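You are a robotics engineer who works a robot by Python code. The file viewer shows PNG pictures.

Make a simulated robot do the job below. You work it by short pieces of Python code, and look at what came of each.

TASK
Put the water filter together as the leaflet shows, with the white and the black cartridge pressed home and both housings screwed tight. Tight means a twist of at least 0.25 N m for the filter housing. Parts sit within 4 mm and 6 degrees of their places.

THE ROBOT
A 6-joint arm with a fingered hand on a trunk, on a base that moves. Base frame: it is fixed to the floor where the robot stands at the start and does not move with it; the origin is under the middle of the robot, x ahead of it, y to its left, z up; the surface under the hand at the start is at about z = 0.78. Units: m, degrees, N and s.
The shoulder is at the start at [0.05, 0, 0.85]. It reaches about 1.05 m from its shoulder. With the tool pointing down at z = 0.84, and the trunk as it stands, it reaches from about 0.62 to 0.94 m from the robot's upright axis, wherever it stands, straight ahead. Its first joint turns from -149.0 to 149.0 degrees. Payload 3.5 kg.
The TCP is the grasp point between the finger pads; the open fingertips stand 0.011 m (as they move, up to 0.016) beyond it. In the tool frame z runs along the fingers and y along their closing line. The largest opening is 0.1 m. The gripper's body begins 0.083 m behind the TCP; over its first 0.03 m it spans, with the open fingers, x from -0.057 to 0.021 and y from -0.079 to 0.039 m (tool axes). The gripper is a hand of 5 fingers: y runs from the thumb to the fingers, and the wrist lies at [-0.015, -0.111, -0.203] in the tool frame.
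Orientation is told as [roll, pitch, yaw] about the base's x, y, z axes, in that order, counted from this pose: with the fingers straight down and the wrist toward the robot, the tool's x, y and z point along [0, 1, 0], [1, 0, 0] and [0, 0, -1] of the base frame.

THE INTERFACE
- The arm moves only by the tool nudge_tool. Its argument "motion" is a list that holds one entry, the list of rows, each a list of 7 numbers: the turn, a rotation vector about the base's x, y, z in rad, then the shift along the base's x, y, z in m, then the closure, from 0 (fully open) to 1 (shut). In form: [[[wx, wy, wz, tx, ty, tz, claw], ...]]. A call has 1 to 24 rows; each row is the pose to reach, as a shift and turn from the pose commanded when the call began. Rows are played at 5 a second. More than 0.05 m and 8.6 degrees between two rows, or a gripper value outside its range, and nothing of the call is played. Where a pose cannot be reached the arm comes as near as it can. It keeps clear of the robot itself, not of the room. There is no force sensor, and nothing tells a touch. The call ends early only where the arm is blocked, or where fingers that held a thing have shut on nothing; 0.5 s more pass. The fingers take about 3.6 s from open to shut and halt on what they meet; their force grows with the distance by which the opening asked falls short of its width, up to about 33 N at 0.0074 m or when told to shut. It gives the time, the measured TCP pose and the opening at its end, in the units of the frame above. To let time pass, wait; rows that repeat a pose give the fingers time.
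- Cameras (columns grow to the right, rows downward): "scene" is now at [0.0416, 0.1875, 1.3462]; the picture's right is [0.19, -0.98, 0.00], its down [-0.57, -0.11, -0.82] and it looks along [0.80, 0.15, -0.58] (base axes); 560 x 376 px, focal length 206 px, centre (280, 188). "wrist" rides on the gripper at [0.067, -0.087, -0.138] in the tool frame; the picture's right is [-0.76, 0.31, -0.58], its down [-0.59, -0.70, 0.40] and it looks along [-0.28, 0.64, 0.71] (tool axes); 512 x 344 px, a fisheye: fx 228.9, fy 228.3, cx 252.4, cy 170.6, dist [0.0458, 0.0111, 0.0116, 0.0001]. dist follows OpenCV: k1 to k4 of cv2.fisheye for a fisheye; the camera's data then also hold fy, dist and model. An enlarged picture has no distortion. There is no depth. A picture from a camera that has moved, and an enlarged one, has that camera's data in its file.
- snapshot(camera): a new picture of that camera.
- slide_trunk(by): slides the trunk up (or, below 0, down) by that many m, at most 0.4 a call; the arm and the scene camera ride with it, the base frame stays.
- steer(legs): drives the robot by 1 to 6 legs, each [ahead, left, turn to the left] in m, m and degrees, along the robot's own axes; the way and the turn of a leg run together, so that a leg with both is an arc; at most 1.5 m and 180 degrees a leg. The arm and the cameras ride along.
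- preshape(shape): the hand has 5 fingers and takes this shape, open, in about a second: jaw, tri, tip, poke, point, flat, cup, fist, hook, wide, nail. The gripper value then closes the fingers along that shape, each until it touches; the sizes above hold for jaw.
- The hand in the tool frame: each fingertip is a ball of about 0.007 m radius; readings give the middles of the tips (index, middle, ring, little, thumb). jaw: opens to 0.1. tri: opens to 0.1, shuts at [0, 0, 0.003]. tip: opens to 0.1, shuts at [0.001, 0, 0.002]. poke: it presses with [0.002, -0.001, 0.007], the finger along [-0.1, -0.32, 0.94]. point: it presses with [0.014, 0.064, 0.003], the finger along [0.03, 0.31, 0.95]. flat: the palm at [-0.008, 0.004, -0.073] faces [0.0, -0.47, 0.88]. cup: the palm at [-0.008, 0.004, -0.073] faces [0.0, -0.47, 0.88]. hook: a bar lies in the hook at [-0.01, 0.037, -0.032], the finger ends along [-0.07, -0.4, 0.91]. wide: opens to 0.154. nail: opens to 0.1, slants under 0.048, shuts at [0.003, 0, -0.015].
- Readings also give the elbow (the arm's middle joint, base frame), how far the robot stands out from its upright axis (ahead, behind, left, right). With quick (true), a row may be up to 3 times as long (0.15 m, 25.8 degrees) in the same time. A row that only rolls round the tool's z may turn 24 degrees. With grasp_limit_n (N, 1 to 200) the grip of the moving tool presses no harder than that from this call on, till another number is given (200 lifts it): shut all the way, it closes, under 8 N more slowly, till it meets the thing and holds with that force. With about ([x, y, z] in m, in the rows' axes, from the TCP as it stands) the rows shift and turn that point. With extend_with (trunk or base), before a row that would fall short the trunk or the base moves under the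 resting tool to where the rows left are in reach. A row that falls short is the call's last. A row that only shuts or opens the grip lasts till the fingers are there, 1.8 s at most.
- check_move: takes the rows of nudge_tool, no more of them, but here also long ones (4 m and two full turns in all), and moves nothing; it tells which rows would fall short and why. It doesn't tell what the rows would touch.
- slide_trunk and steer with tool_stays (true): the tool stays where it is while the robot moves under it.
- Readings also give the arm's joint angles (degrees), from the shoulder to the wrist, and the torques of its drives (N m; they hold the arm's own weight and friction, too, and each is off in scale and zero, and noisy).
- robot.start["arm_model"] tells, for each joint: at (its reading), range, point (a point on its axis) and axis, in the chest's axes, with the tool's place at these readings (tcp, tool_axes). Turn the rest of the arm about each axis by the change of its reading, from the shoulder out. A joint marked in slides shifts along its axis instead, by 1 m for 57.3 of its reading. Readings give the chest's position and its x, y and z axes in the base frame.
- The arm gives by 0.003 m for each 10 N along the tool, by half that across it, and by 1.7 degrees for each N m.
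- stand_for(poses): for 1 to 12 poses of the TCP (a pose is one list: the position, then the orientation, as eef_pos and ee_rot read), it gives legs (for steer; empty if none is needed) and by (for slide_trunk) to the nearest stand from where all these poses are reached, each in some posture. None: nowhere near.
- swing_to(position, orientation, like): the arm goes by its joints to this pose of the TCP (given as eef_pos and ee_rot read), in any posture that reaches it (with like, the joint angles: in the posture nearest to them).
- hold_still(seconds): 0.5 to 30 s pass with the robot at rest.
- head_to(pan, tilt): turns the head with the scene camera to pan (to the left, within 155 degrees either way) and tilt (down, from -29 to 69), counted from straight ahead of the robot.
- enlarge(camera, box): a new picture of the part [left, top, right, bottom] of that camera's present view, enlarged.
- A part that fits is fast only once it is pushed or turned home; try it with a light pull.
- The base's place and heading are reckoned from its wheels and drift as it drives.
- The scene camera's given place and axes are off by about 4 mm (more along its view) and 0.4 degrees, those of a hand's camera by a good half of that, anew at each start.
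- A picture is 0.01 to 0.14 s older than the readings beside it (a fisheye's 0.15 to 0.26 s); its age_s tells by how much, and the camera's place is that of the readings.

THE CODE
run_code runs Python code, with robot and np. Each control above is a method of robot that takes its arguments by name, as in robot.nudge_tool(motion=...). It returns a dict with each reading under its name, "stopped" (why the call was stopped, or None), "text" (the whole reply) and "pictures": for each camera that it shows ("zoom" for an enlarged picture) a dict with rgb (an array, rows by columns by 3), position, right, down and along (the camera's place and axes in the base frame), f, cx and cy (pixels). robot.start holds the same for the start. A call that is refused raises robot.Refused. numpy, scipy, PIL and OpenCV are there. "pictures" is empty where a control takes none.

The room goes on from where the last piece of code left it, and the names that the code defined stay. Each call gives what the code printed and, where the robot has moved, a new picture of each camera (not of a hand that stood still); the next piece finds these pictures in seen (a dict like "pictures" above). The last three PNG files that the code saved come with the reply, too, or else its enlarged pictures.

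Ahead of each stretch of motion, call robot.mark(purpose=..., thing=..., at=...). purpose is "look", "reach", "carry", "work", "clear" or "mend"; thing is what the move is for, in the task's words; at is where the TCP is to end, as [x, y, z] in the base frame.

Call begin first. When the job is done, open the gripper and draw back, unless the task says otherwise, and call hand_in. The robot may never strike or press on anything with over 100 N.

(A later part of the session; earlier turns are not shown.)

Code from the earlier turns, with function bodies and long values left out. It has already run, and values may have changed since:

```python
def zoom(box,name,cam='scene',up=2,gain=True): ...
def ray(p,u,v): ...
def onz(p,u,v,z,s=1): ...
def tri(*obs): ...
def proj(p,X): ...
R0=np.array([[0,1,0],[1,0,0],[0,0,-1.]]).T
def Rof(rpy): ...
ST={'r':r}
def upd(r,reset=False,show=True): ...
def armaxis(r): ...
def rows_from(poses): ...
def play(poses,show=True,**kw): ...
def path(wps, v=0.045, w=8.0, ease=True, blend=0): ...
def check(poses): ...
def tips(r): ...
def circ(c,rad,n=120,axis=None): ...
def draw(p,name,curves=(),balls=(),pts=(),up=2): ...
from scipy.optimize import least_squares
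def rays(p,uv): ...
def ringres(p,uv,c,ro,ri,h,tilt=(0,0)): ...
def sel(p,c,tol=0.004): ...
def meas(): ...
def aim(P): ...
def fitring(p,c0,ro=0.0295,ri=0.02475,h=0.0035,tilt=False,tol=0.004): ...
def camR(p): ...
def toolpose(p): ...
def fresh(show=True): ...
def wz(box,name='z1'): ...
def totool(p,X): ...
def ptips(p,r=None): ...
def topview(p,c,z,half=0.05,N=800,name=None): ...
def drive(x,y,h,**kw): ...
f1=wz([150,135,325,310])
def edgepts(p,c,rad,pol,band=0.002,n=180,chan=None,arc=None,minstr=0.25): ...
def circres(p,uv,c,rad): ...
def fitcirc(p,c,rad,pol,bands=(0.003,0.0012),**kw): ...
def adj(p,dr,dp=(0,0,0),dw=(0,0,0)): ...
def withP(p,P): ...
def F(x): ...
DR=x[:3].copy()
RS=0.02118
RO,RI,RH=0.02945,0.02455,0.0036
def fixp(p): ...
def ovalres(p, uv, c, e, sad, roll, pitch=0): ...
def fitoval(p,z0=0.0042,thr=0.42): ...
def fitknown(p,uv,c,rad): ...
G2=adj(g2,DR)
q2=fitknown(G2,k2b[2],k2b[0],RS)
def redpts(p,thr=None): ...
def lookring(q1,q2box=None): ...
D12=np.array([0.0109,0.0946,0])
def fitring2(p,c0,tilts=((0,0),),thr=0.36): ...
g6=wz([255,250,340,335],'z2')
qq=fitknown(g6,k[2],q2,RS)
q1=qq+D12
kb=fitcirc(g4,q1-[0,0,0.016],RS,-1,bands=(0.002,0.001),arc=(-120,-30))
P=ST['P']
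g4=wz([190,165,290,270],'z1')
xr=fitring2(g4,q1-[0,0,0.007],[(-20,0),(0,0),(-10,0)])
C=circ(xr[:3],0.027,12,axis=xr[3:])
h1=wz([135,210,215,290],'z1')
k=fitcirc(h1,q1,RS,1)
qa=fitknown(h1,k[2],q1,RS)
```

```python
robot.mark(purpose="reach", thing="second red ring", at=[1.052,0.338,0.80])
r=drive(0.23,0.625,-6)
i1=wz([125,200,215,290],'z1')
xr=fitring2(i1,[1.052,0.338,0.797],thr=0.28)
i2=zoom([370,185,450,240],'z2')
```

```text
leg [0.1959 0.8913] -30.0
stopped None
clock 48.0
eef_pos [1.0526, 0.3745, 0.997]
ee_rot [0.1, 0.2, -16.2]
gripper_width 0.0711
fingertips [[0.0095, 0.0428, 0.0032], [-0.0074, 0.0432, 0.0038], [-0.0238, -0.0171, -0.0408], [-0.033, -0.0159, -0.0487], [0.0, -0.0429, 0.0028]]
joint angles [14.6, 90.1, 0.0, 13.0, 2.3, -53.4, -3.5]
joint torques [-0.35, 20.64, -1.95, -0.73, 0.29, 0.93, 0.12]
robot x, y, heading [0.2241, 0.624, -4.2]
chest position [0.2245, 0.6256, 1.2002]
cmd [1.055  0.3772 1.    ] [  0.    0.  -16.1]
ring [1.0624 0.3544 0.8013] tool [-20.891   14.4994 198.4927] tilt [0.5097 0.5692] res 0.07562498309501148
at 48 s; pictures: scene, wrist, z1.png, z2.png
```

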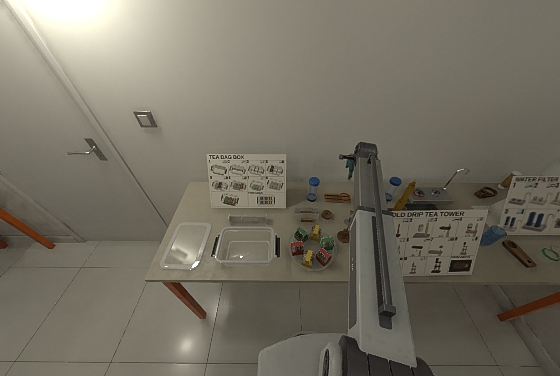

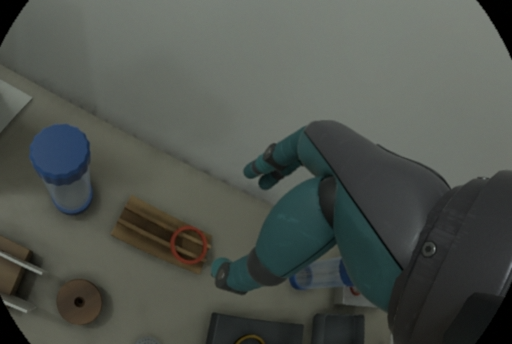

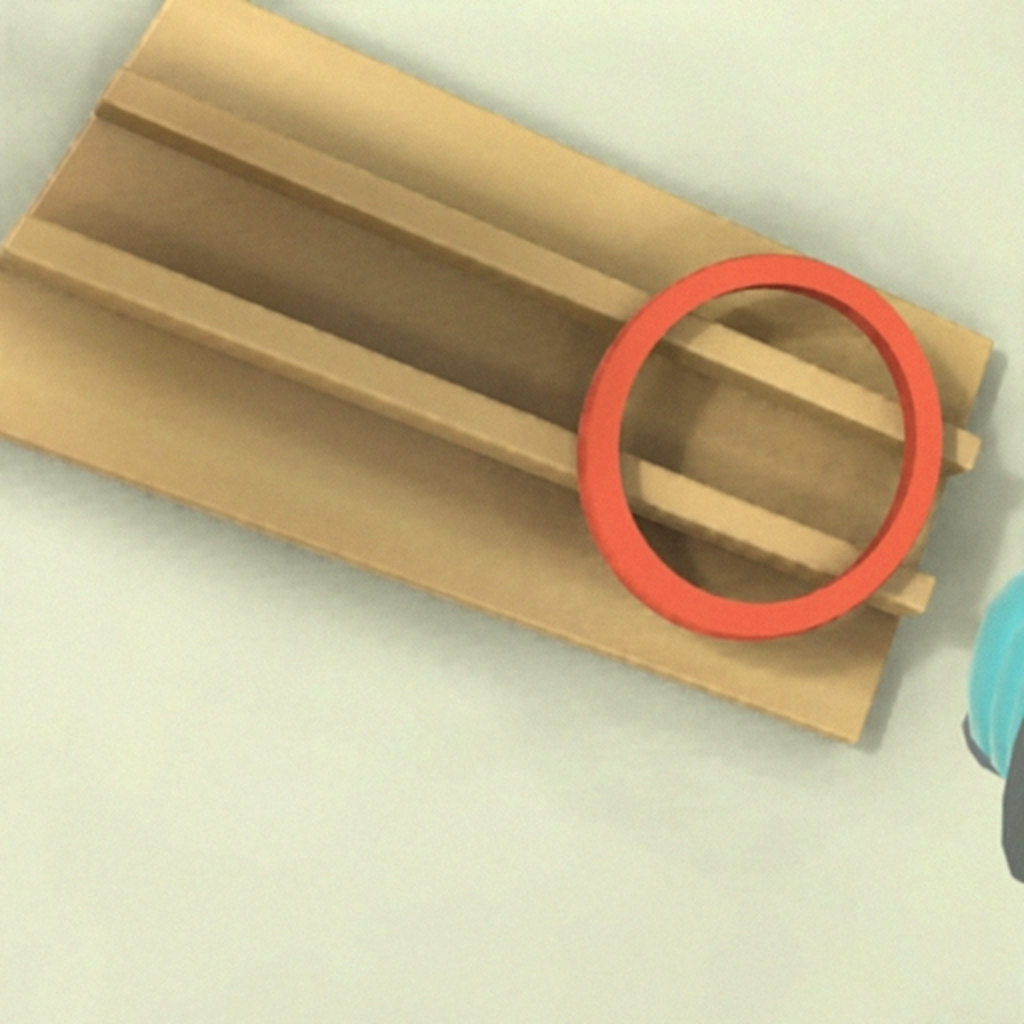

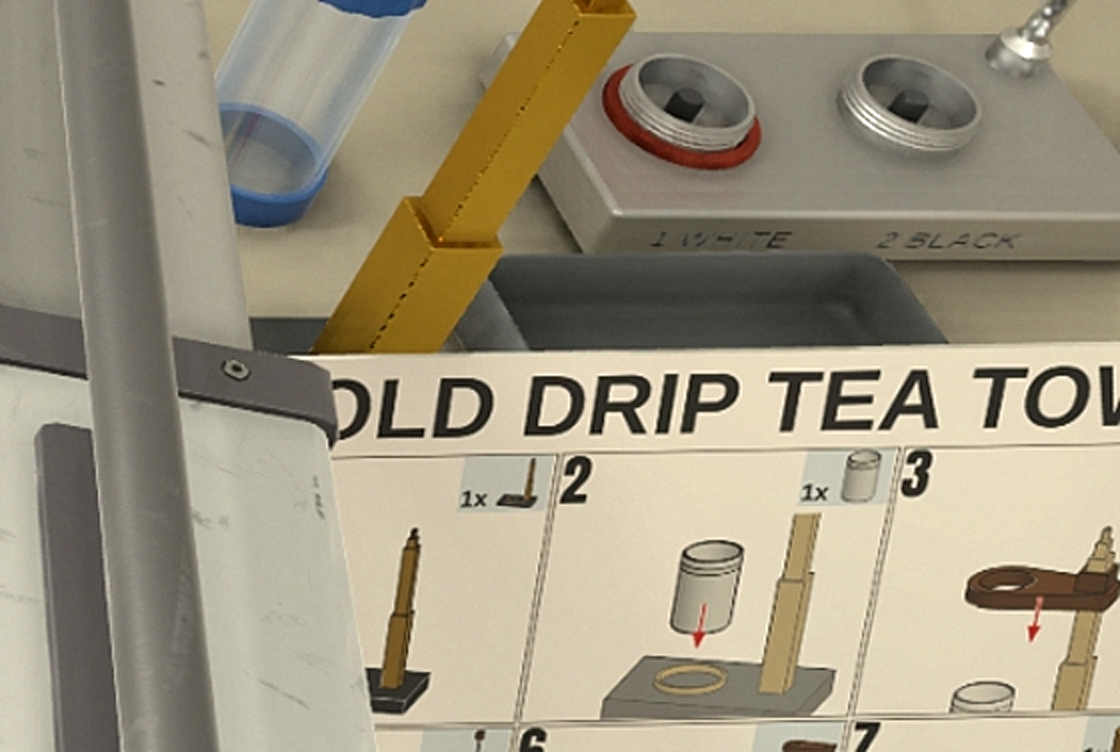

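```python
LM={'s1':[1.0215,-0.0965,0.824],'s2':[1.011,-0.191,0.824],'hA':[1.072,0.525,0.922],'hB':[1.0335,0.083,0.922],'r2':[1.052,0.338,0.797],'tower':[0.878,0.136,1.068],'TL':[0.741,0.338,1.038],'TR':[0.709,-0.085,1.038],'FTL':[0.86,-0.347,1.048],'white':[0.671,0.385,0.89],'BL':[0.59,0.348,0.78],'pin':[0.7975,0.419,0.92]}
def register(obs):
    A=np.array([LM[k][:2] for k in obs]);B=np.array([v[:2] for v in obs.values()]);a=A-A.mean(0);b=B-B.mean(0)
    th=np.arctan2((a[:,0]*b[:,1]-a[:,1]*b[:,0]).sum(),(a*b).sum());Q=np.array([[np.cos(th),-np.sin(th)],[np.sin(th),np.cos(th)]]);t=B.mean(0)-Q@A.mean(0)
    print('reg',np.degrees(th),t,'res',np.linalg.norm(A@Q.T+t-B,axis=1))
    return {k:np.r_[Q@v[:2]+t,v[2]] for k,v in LM.items()},np.degrees(th)
def armclear(P,rpy,X):
    r=dict(ST['r']);r['eef_pos']=P;r['ee_rot']=rpy;sh,w=armaxis(r);u=w-sh;t=np.clip((X-sh)@u/(u@u),0,1);return np.linalg.norm(X-sh-t*u),np.linalg.norm(u)
r2=onz(i1,*proj(i1,xr[:3])[0],0.7975)
L,th=register({'r2':r2,'s1':onz(i2,696,88,0.824,2),'s2':onz(i2,917,88,0.824,2),'hA':onz(seen['wrist'],61,150,0.922)})
print(L['TL'],r2,armclear(r2+[0,0,0.003],[0,0,-13],L['TL']))
print('rail',onz(i1,124,70,0.7955,2)-onz(i1,981,434,0.7955,2))
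```

```text
reg 1.001280268863529 [ 0.0176 -0.0032] res [0.0003 0.0008 0.0016 0.0015]
[0.7526 0.3477 1.038 ] [1.0632 0.3532 0.7975] (np.float64(0.08671582125007686), np.float64(0.7505671311485372))
rail [0.0222 0.1463 0.    ]
at 48 s; pictures: none, as the robot has not moved
```

```python
def tcpfor(X,rpy,off): return np.array(X)-Rof(rpy).apply(R0@np.array(off))
P=tcpfor(r2,[0,0,-10],[0.001,-0.002,0.006])
r=play(path([(P+[0,0,0.06],[0,0,-10],None),(P,None,None)],v=0.032,blend=1))
i3=wz([185,150,305,280]);xr=fitring2(i3,r2,thr=0.28)
```

```text
stopped None
clock 50.0
eef_pos [1.065, 0.3497, 0.7995]
ee_rot [0.2, 0.3, -9.9]
gripper_width 0.0711
fingertips [[0.0095, 0.0428, 0.0032], [-0.0074, 0.0432, 0.0038], [-0.0238, -0.0171, -0.0408], [-0.033, -0.0159, -0.0487], [0.0, -0.0429, 0.0028]]
joint angles [17.1, 74.9, 0.0, 15.8, 11.2, -39.3, -17.9]
joint torques [-0.13, 21.37, -2.04, -9.09, 0.23, 0.95, 0.16]
robot x, y, heading [0.2241, 0.6238, -4.2]
chest position [0.2246, 0.6255, 1.2002]
ring [1.06   0.3546 0.7962] tool [ 1.806  -5.4226  7.3466] tilt [0.465  0.4371] res 0.11963599755749135
at 50 s; pictures: scene, wrist, z1.png
```

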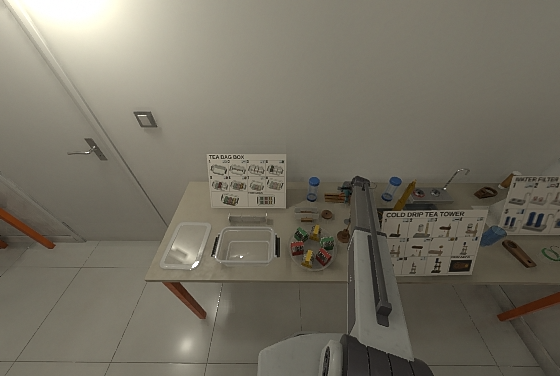

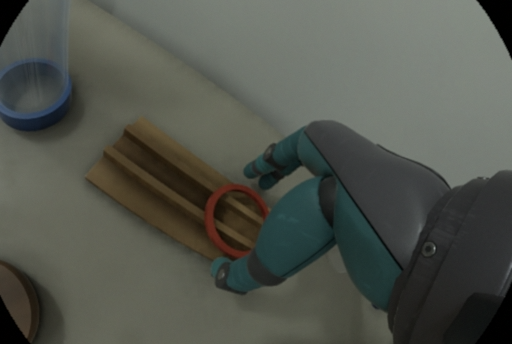

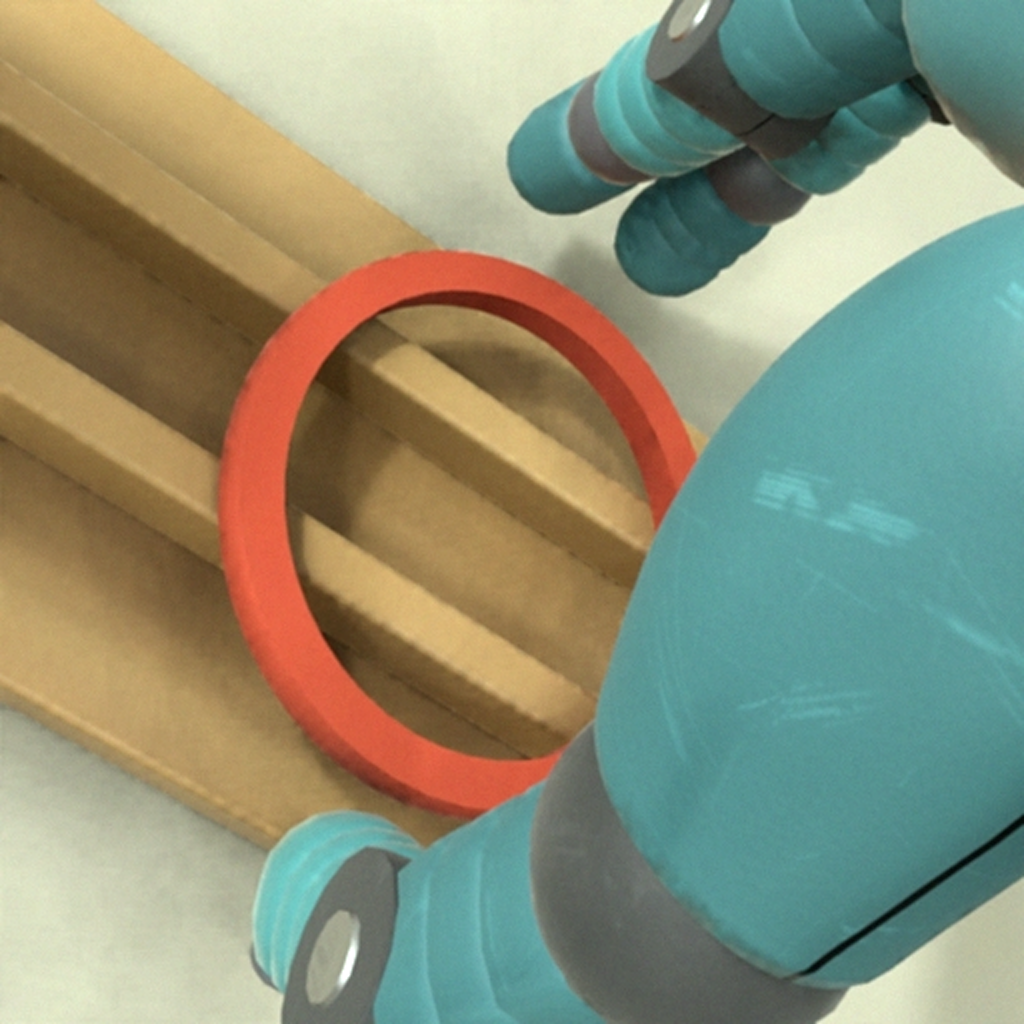

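```python
P=tcpfor(xr[:3],[0,0,-10],[0.001,-0.002,0.004]);R=ST['R']
r=play([(P,R,0.36),(P,R,0.42),(P,R,0.462),(P,R,0.462),(P,R,0.462)],grasp_limit_n=1)
i4=wz([185,150,305,280]);xr=fitring2(i4,xr[:3],thr=0.28)
```

```text
stopped None
clock 52.5
eef_pos [1.0618, 0.3523, 0.799]
ee_rot [0.1, 0.3, -9.9]
gripper_width 0.0531
fingertips [[0.0084, 0.0322, 0.0042], [-0.0089, 0.0335, 0.0041], [-0.0239, -0.0166, -0.0432], [-0.0334, -0.0162, -0.0507], [0.0, -0.0361, 0.0034]]
joint angles [17.1, 74.7, 0.0, 15.6, 11.2, -39.1, -18.0]
joint torques [-0.26, 20.78, -1.71, -8.79, 0.3, 0.89, 0.1]
robot x, y, heading [0.2241, 0.6238, -4.2]
chest position [0.2245, 0.6255, 1.2002]
ring [1.0598 0.3542 0.7975] tool [ 0.5974 -2.1026  2.6488] tilt [-2.7073  5.503 ] res 0.15576914532437236
at 52 s; pictures: scene, wrist, z1.png
```

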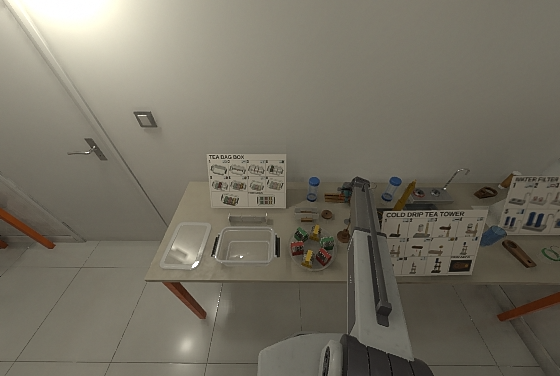

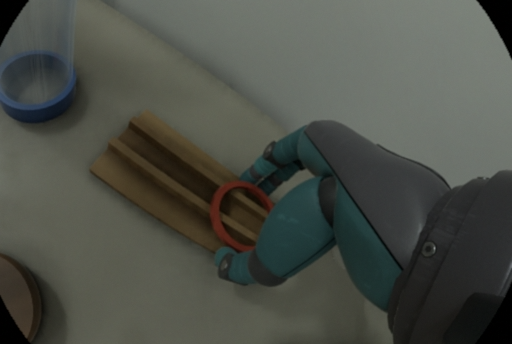

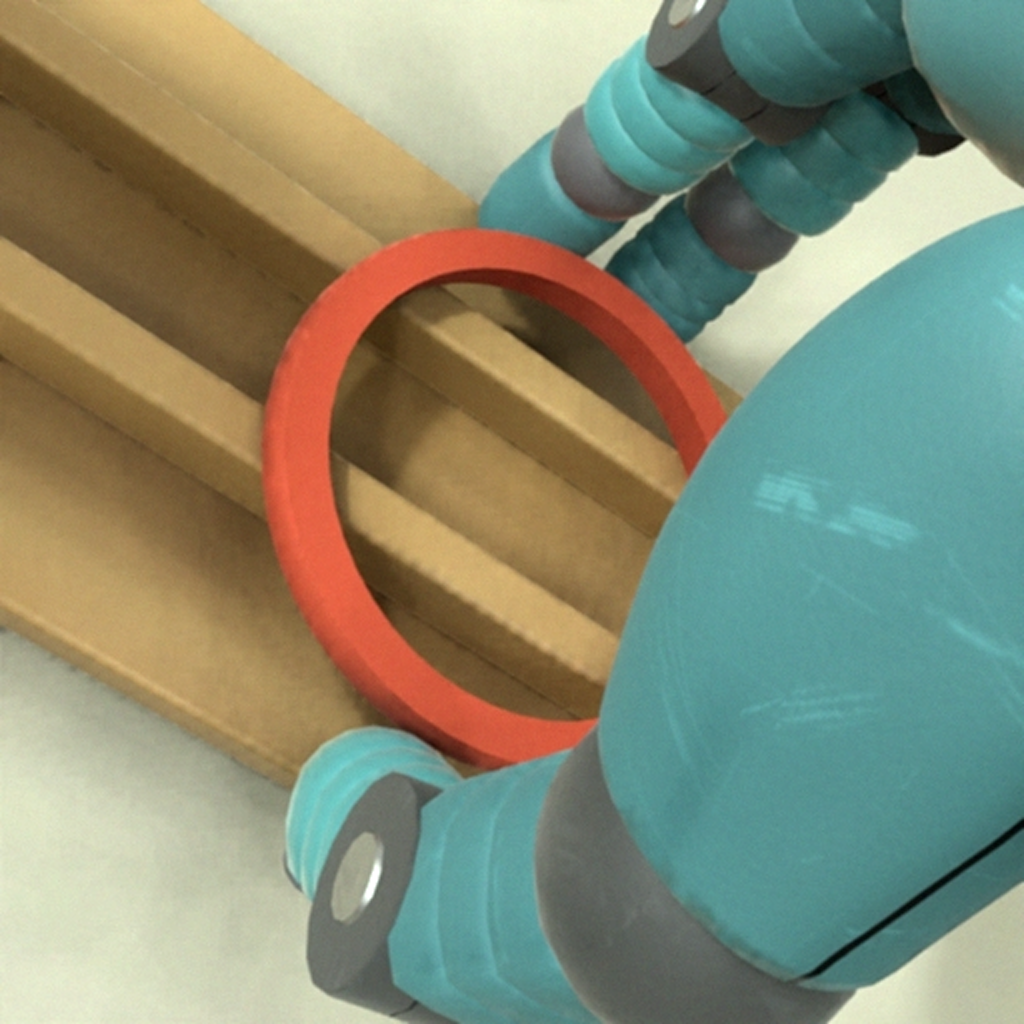

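```python
robot.mark(purpose="carry", thing="second red ring", at=[1.03,-0.177,0.83])
P=ST['P'].copy();R=ST['R'];g=ST['g']
r=play([(P+[0,0,z],R,g) for z in (0.004,0.012,0.025,0.05,0.085,0.12,0.155,0.19,0.21)],show=False);print(r['gripper_width'])
j1=wz([185,150,305,280]);xr=fitring2(j1,ST['P']-[0,0,0.004],thr=0.28)
if np.linalg.norm(totool(j1,xr[:3]))<0.02 and not r['stopped']:
    r=drive(0.155,-0.151,13)
    j2=wz([100,170,260,330],'z2')
```

```text
0.0489
ring [1.0616 0.3526 1.0039] tool [-0.6294  0.0002  6.3237] tilt [1.2627 6.6455] res 0.09942319703549161
leg [-0.1288 -0.7701] 17.2
stopped None
clock 59.8
eef_pos [1.0373, -0.1526, 1.0083]
ee_rot [0.1, 0.2, 7.4]
gripper_width 0.0423
fingertips [[0.0089, 0.0264, 0.0035], [-0.0094, 0.0279, 0.0041], [-0.0239, -0.0166, -0.0432], [-0.0332, -0.0152, -0.0503], [-0.0008, -0.032, 0.0032]]
joint angles [17.1, 90.9, 0.0, 14.0, 8.6, -55.0, -14.1]
joint torques [-0.21, 20.95, -2.01, -0.71, 0.36, 0.94, 0.14]
robot x, y, heading [0.1616, -0.1438, 13.1]
chest position [0.1605, -0.1426, 1.2005]
cmd [ 1.0418 -0.153   1.0102] [0.  0.  7.3]
at 60 s; pictures: scene, wrist, z1.png, z2.png
```

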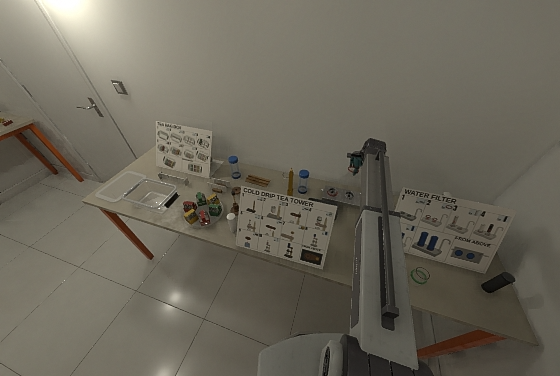

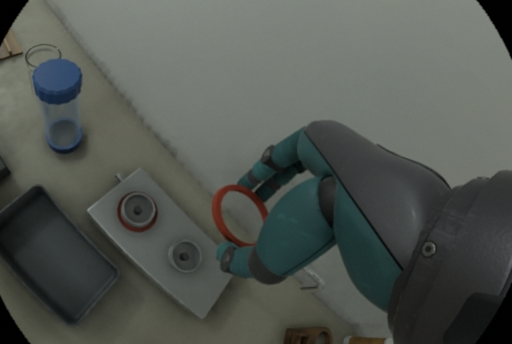

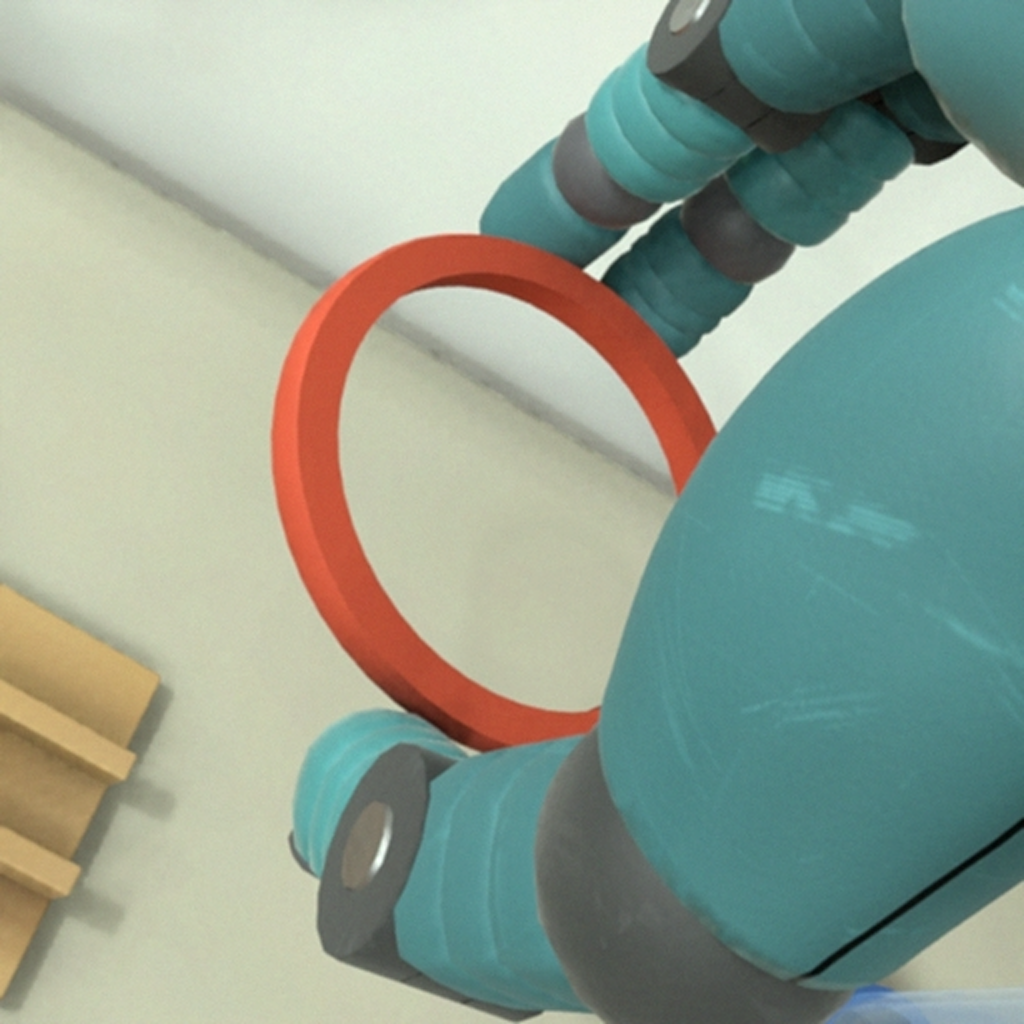

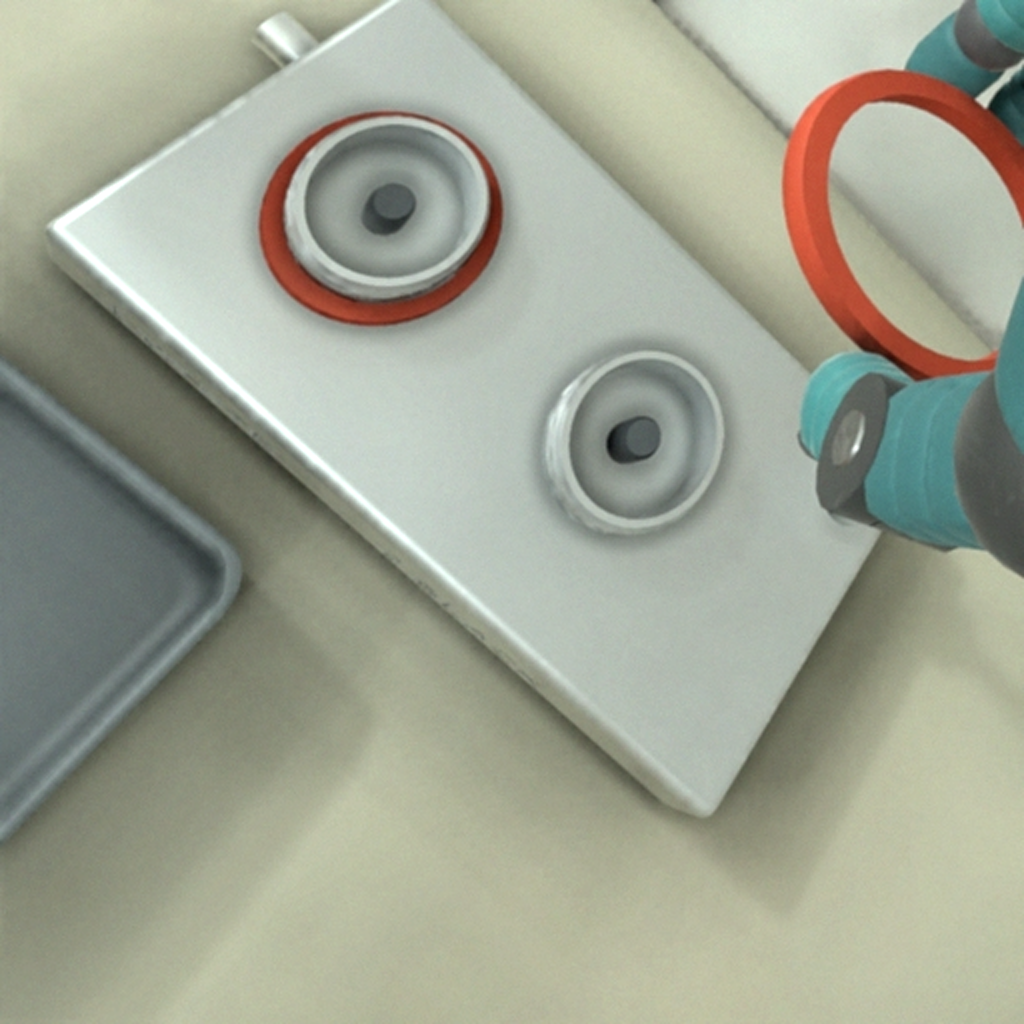

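```python
def findsock(p,guess,**kw):
    k=fitcirc(p,guess,RS,1,**kw);return k[0],fitknown(p,k[2],k[0],RS)
ca,_=findsock(j2,onz(j2,394,200,0.8245,2));cb,_=findsock(j2,onz(j2,643,438,0.8245,2))
F1=adj(f1,DR)
print('spout rel',onz(F1,622,922,0.8205,2)-onz(F1,394,856,0.8225,2), tri((F1,622,922,2),(G2,985,600,2)))
L,th=register({'s1':ca,'s2':cb,'hB':onz(fixp(seen['wrist']),57,75,0.922)})
P=tcpfor(cb,[0,0,20],[0.001,-0.002,0.016])
print(P,[armclear(P,[0,0,20],L[k]) for k in ('TR','FTL')])
```

```text
circle [ 1.0462 -0.0789  0.8245] r 0.02130 res 0.028 n 160
known-size circle [ 1.0457 -0.079   0.8263] 0.02738734429248886
circle [ 1.0375 -0.1744  0.8245] r 0.02128 res 0.020 n 170
known-size circle [ 1.037  -0.174   0.8261] 0.01991468008551503
spout rel [ 0.0287 -0.0742 -0.002 ] (array([ 1.0413, -0.2682,  0.8211]), array([0.0005, 0.0005]))
reg 0.8086570334156147 [0.0237 0.0021] res [0.0012 0.0003 0.0014]
[ 1.0397 -0.1746  0.8405] [(np.float64(0.13630511809448523), np.float64(0.7534291569901533)), (np.float64(0.11193714463293872), np.float64(0.7534291569901533))]
at 60 s; pictures: none, as the robot has not moved
```

```python
D21=cb-ca;D21*=0.0953/np.linalg.norm(D21)
r=play(path([(P+[0,0.003,0.12],[0,0,18],None),(P+[0,0,0.06],[0,0,20],None),(P,None,None)],v=0.032,blend=1))
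j3=wz([185,160,295,275],'z1')
topview(j3,cb,cb[2],name='z3')
j4=zoom([335,172,391,210],'z2')
```

```text
stopped None
clock 61.7
eef_pos [1.0359, -0.1736, 0.8359]
ee_rot [0.0, 0.2, 20.2]
gripper_width 0.0404
fingertips [[0.0092, 0.0255, 0.0041], [-0.0094, 0.0268, 0.0034], [-0.0239, -0.0166, -0.0432], [-0.0332, -0.0152, -0.0503], [0.0009, -0.0292, 0.003]]
joint angles [20.5, 77.7, 0.0, 15.6, 22.5, -46.5, -38.7]
joint torques [-0.23, 21.19, -1.99, -7.51, 0.38, 0.77, 0.13]
robot x, y, heading [0.1616, -0.1437, 13.1]
chest position [0.1605, -0.1427, 1.2005]
at 62 s; pictures: scene, wrist, z1.png, z3.png, z2.png
```

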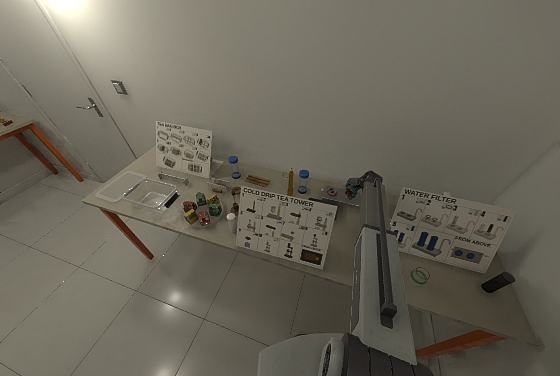

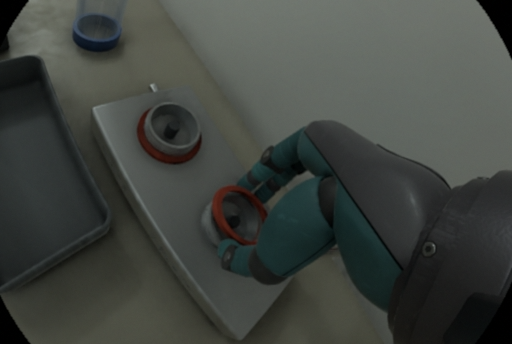

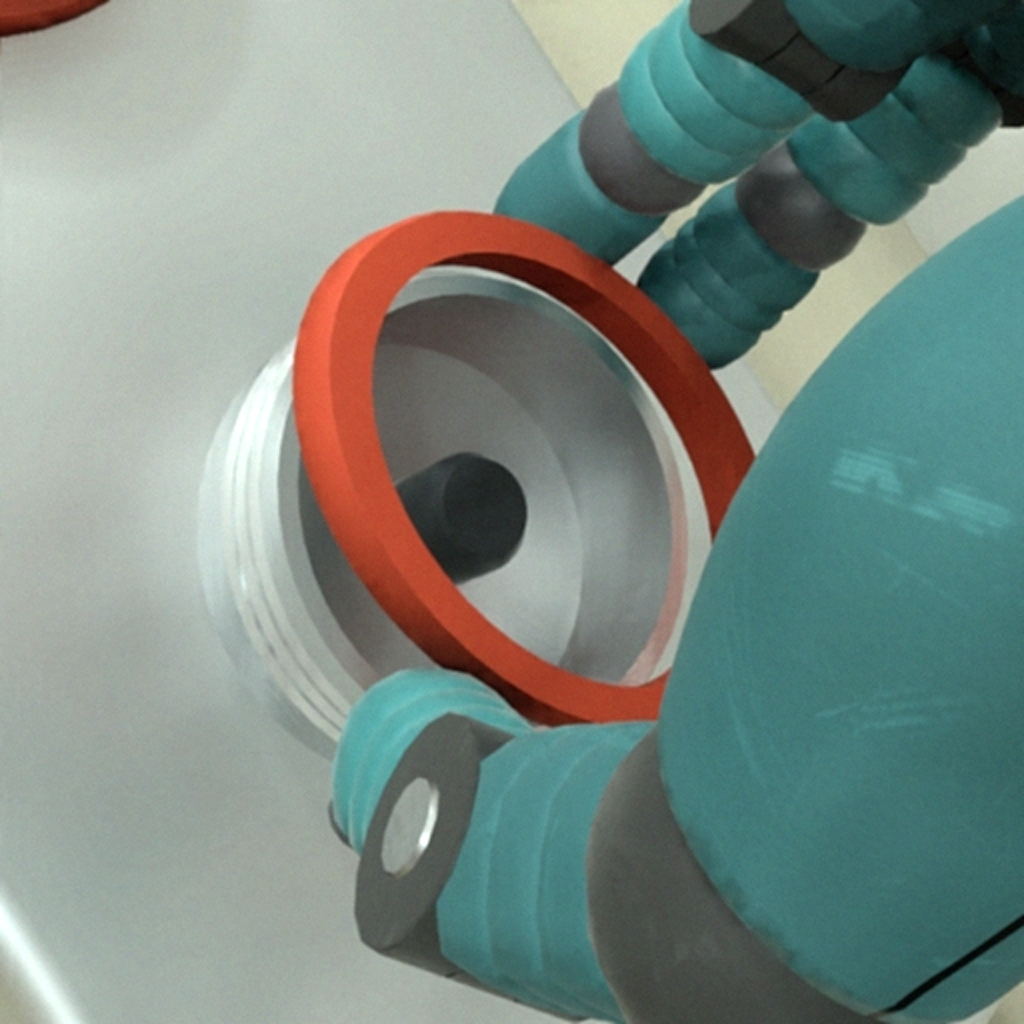

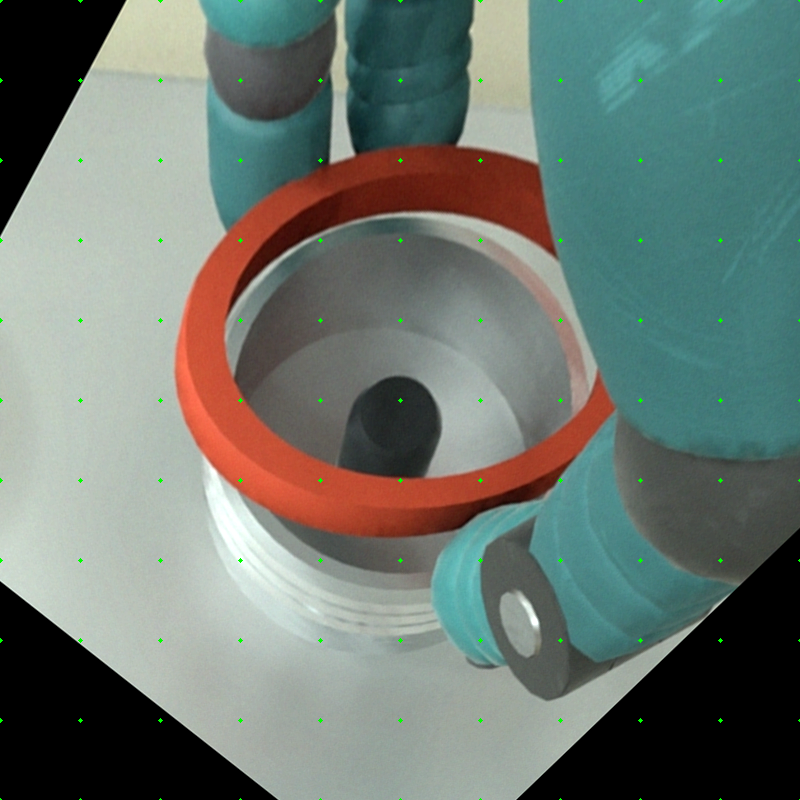

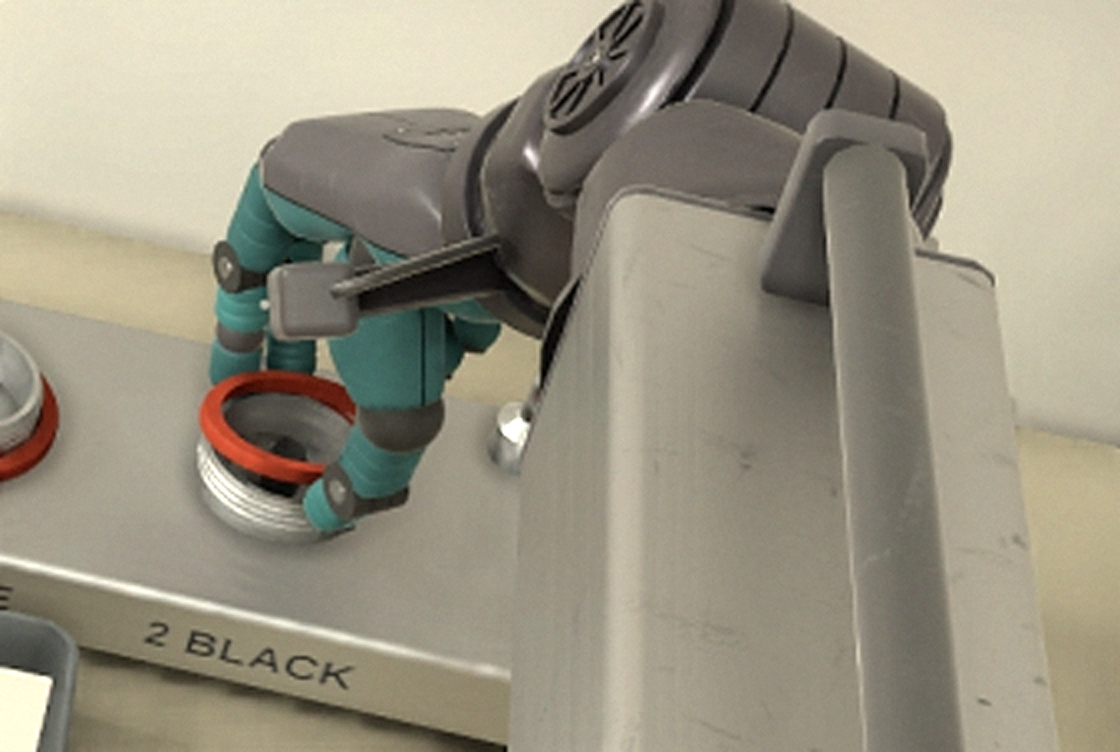

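```python
j5=wz([130,90,215,175],'z1')
_,qa=findsock(j5,ca+[0,0,0.002])
k=fitcirc(j3,qa+D21,RS,1,bands=(0.0012,0.0007),arc=(-100,50),chan=lambda a:a[...,0]);k2_=edgepts(j3,qa+D21,RS,1,0.001,n=50,arc=(150,185))
qb=fitknown(j3,np.r_[k[2],k2_],qa+D21,RS);print(qa+D21,qb,totool(j3,qb)*1000)
fitoval(j3,thr=0.33)
draw(j3,'z1',pts=np.r_[k[2],k2_])
topview(j3,qb,ST['P'][2]-0.002,name='z3');
```

```text
circle [ 1.0444 -0.0803  0.8265] r 0.02099 res 0.012 n 161
known-size circle [ 1.0453 -0.0798  0.8251] 0.011800894674611484
circle [ 1.0366 -0.1746  0.8251] r 0.02116 res 0.031 n 119
known-size circle [ 1.0364 -0.1745  0.8254] 0.024446978277956055
[ 1.0367 -0.1747  0.8251] [ 1.0364 -0.1745  0.8254] [ 1.2857 -2.9121 15.1286]
oval tool [ 4.1553 -3.0638  2.2921  1.8355 -0.0008  0.6655] res 0.1490849778446532 world [ 1.0354 -0.1718  0.8382]
at 62 s; pictures: z1.png, z3.png
```

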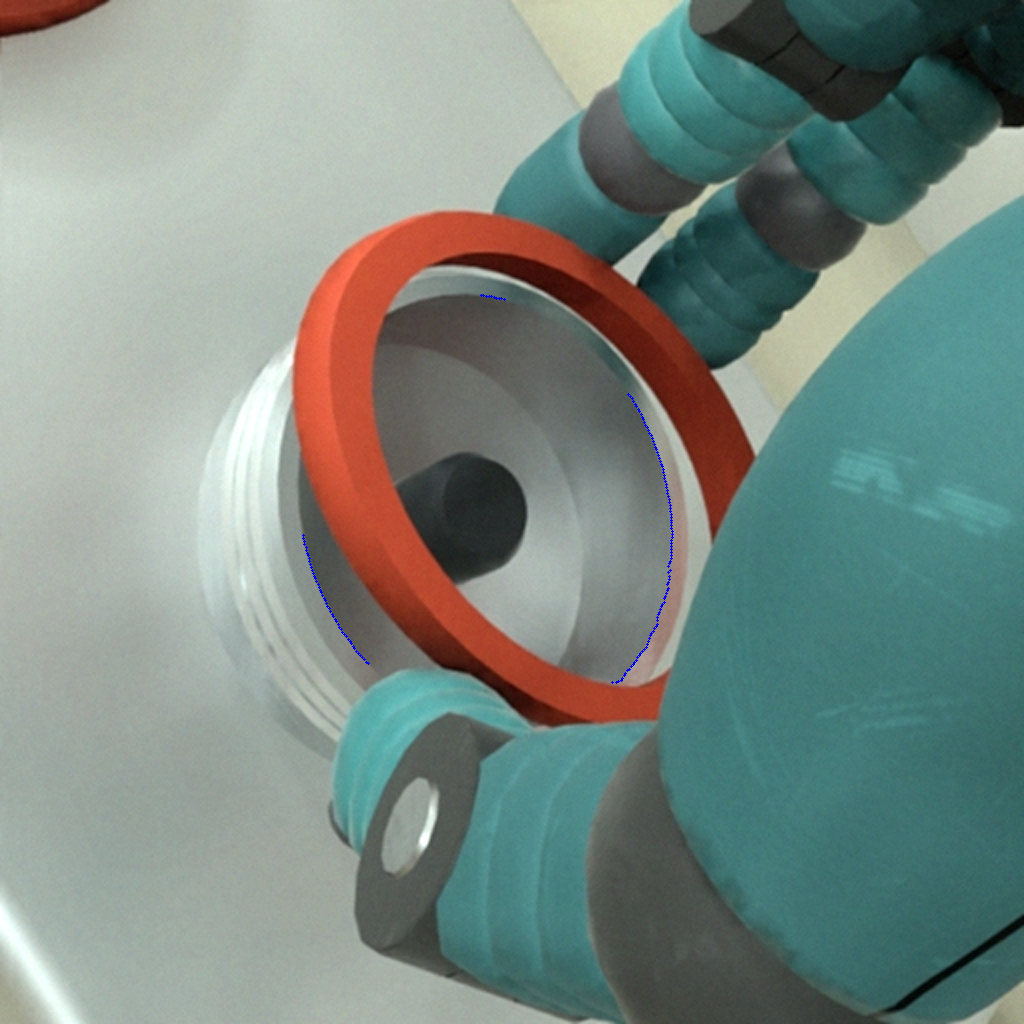

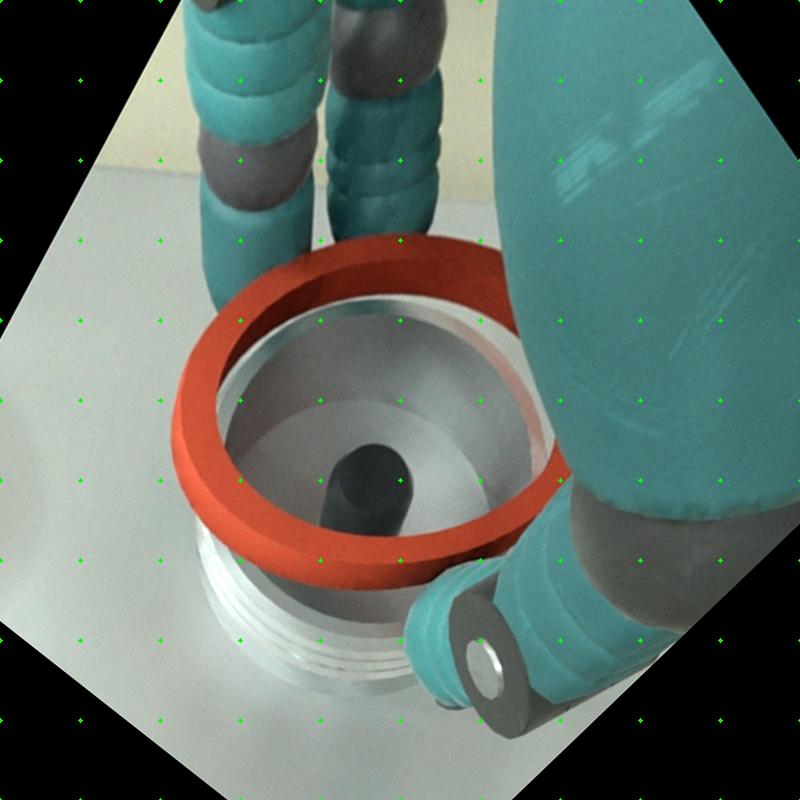

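```python
P=tcpfor(qb,[0,0,20],[0.0011,-0.0022,0.012]);R=ST['R']
r=play([(P+[0,0,0.001],R,0.431),(P,R,0.431),(P,R,0.431),(P-[0,0,0.001],R,0.431),(P-[0,0,0.002],R,0.431)])
j3=wz([185,160,295,275],'z1')
j5=wz([130,85,220,175],'z2');_,qa=findsock(j5,qa);qb=qa+D21
xr=fitring2(j3,qb+[0,0,0.005],[(0,0),(-15,0),(15,0)]);print(qb,totool(j3,qb)*1000)
topview(j3,qb,qb[2],name='z3')
j4=zoom([335,172,391,210],'z2')
```

```text
stopped None
clock 63.0
eef_pos [1.0349, -0.1737, 0.833]
ee_rot [-0.1, 0.2, 20.2]
gripper_width 0.0595
fingertips [[0.0088, 0.036, 0.0039], [-0.0088, 0.0348, 0.0042], [-0.0243, -0.0171, -0.0413], [-0.0325, -0.016, -0.0492], [-0.0002, -0.0371, 0.003]]
joint angles [20.5, 77.4, 0.0, 15.6, 22.6, -46.2, -38.8]
joint torques [-0.15, 21.05, -1.88, -7.41, 0.49, 0.74, 0.12]
robot x, y, heading [0.1616, -0.1437, 13.1]
chest position [0.1605, -0.1427, 1.2005]
circle [ 1.0469 -0.0787  0.8251] r 0.02149 res 0.018 n 156
known-size circle [ 1.0453 -0.0796  0.8273] 0.018086639955755546
ring [ 1.0362 -0.1758  0.8226] tool [ 0.0051 -2.8436 12.748 ] tilt [12.4848 -9.6634] res 0.10059247385324141
[ 1.0366 -0.1745  0.8273] [ 1.0245 -2.0062  8.077 ]
at 63 s; pictures: scene, wrist, z1.png, z3.png, z2.png
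```

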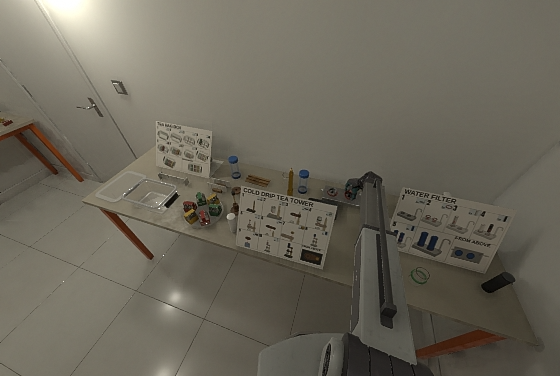

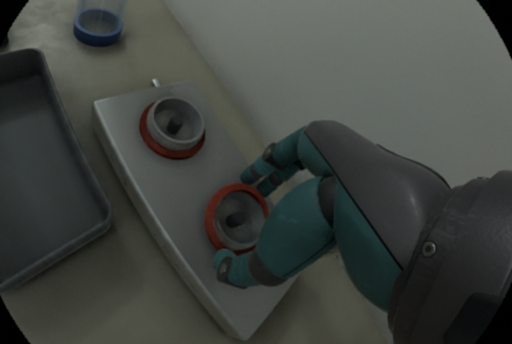

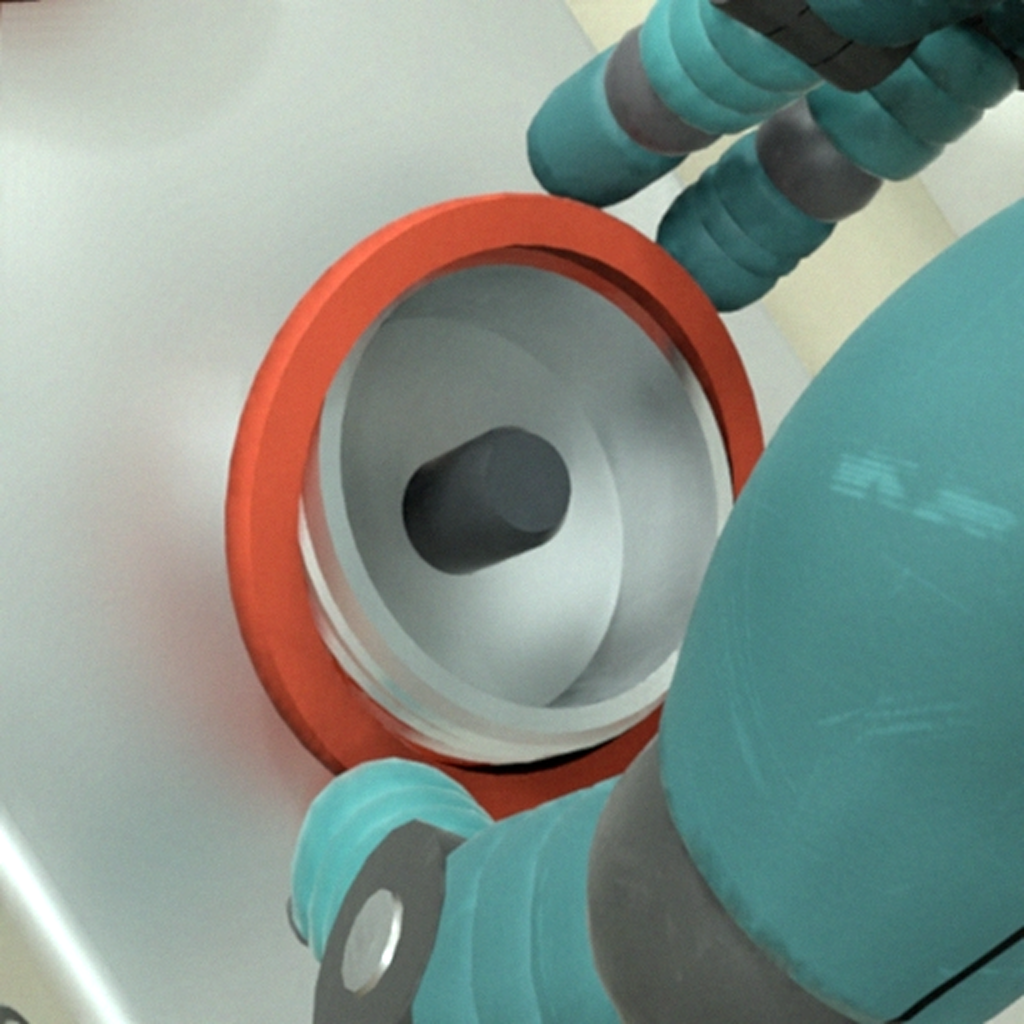

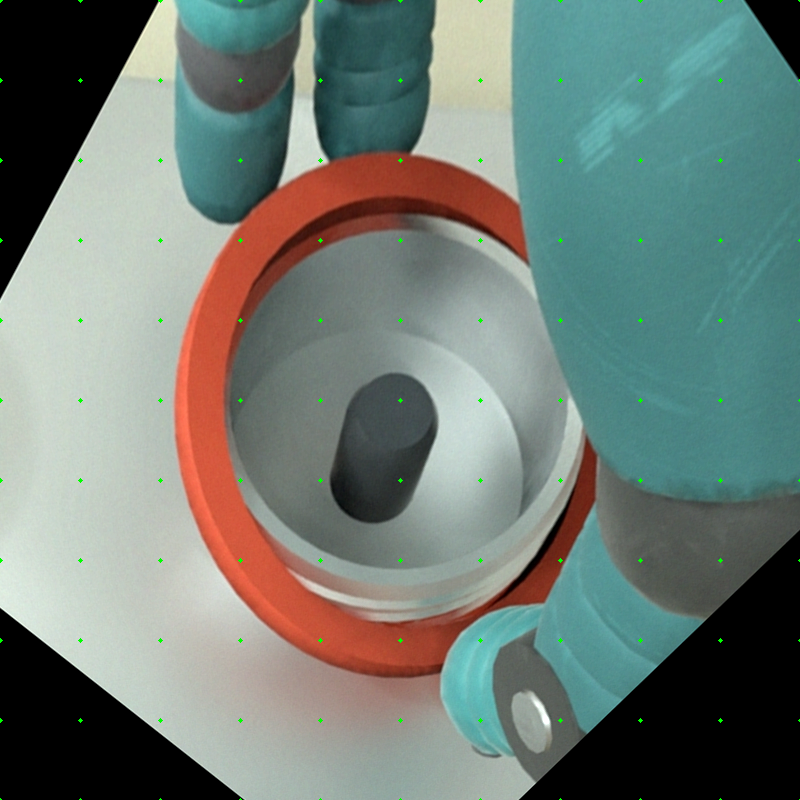

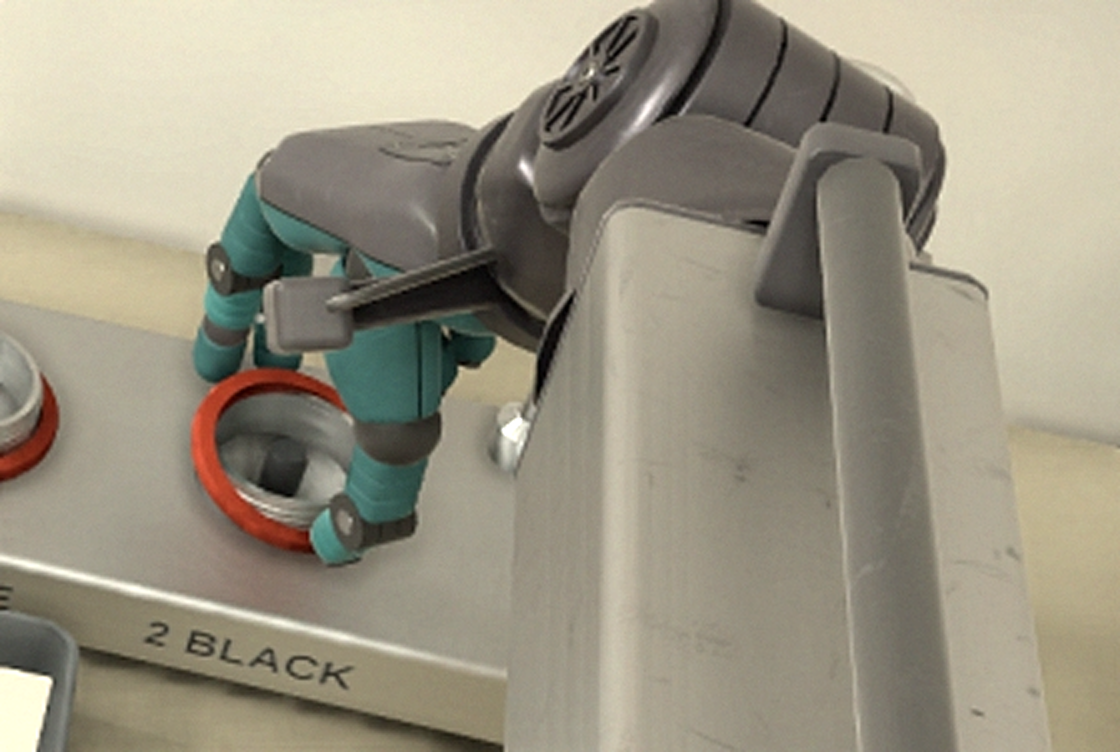

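```python
P=ST['P'];R=ST['R']
r=play([(P,R,0.35)]*3)
j3=wz([185,160,295,275],'z1')
xr=fitring2(j3,qb+[0,0,-0.005],[(0,0),(12,-10)]);
C=circ(xr[:3],0.027,12,axis=xr[3:]);print(np.c_[(C-qb)*1000,np.linalg.norm((C-qb)[:,:2],axis=1)*1000]);print((ptips(j3)-qb)*1000)
j4=zoom([335,172,391,210],'z2')
```

```text
stopped None
clock 64.0
eef_pos [1.0349, -0.1737, 0.8331]
ee_rot [-0.1, 0.2, 20.2]
gripper_width 0.0678
fingertips [[0.0087, 0.0393, 0.0036], [-0.0092, 0.039, 0.0031], [-0.0243, -0.0171, -0.0413], [-0.0325, -0.016, -0.0492], [0.0005, -0.0409, 0.0031]]
joint angles [20.5, 77.4, 0.0, 15.6, 22.6, -46.2, -38.8]
joint torques [-0.35, 21.07, -1.82, -6.88, 0.48, 0.76, 0.14]
robot x, y, heading [0.1616, -0.1437, 13.1]
chest position [0.1605, -0.1427, 1.2005]
ring [ 1.0363 -0.1737  0.8144] tool [ 1.9297 -1.9479 20.9868] tilt [3.1153 2.8293] res 0.16312680156138626
[[ 26.6685   0.885  -14.2425  26.6832]
 [ 23.0737  14.3602 -13.3306  27.1774]
 [ 13.2163  24.215  -12.3062  27.5869]
 [ -0.2624  27.8089 -11.4437  27.8101]
 [-13.7508  24.1788 -10.9741  27.8154]
 [-23.6347  14.2974 -11.0234  27.6227]
 [-27.2657   0.8125 -11.5783  27.2778]
 [-23.6709 -12.6627 -12.4901  26.845 ]
 [-13.8135 -22.5175 -13.5146  26.4169]
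 [ -0.3348 -26.1114 -14.3771  26.1135]
 [ 13.1536 -22.4813 -14.8466  26.0466]
 [ 23.0375 -12.5999 -14.7974  26.258 ]]
[[ 36.1098  21.5055   4.3306]
 [ 42.0257   4.609    4.8393]
 [ -5.2419 -28.9045  49.4398]
 [ -1.3471 -36.2042  57.3394]
 [-36.2924 -13.9464   5.1119]]
at 64 s; pictures: scene, wrist, z1.png, z2.png
```

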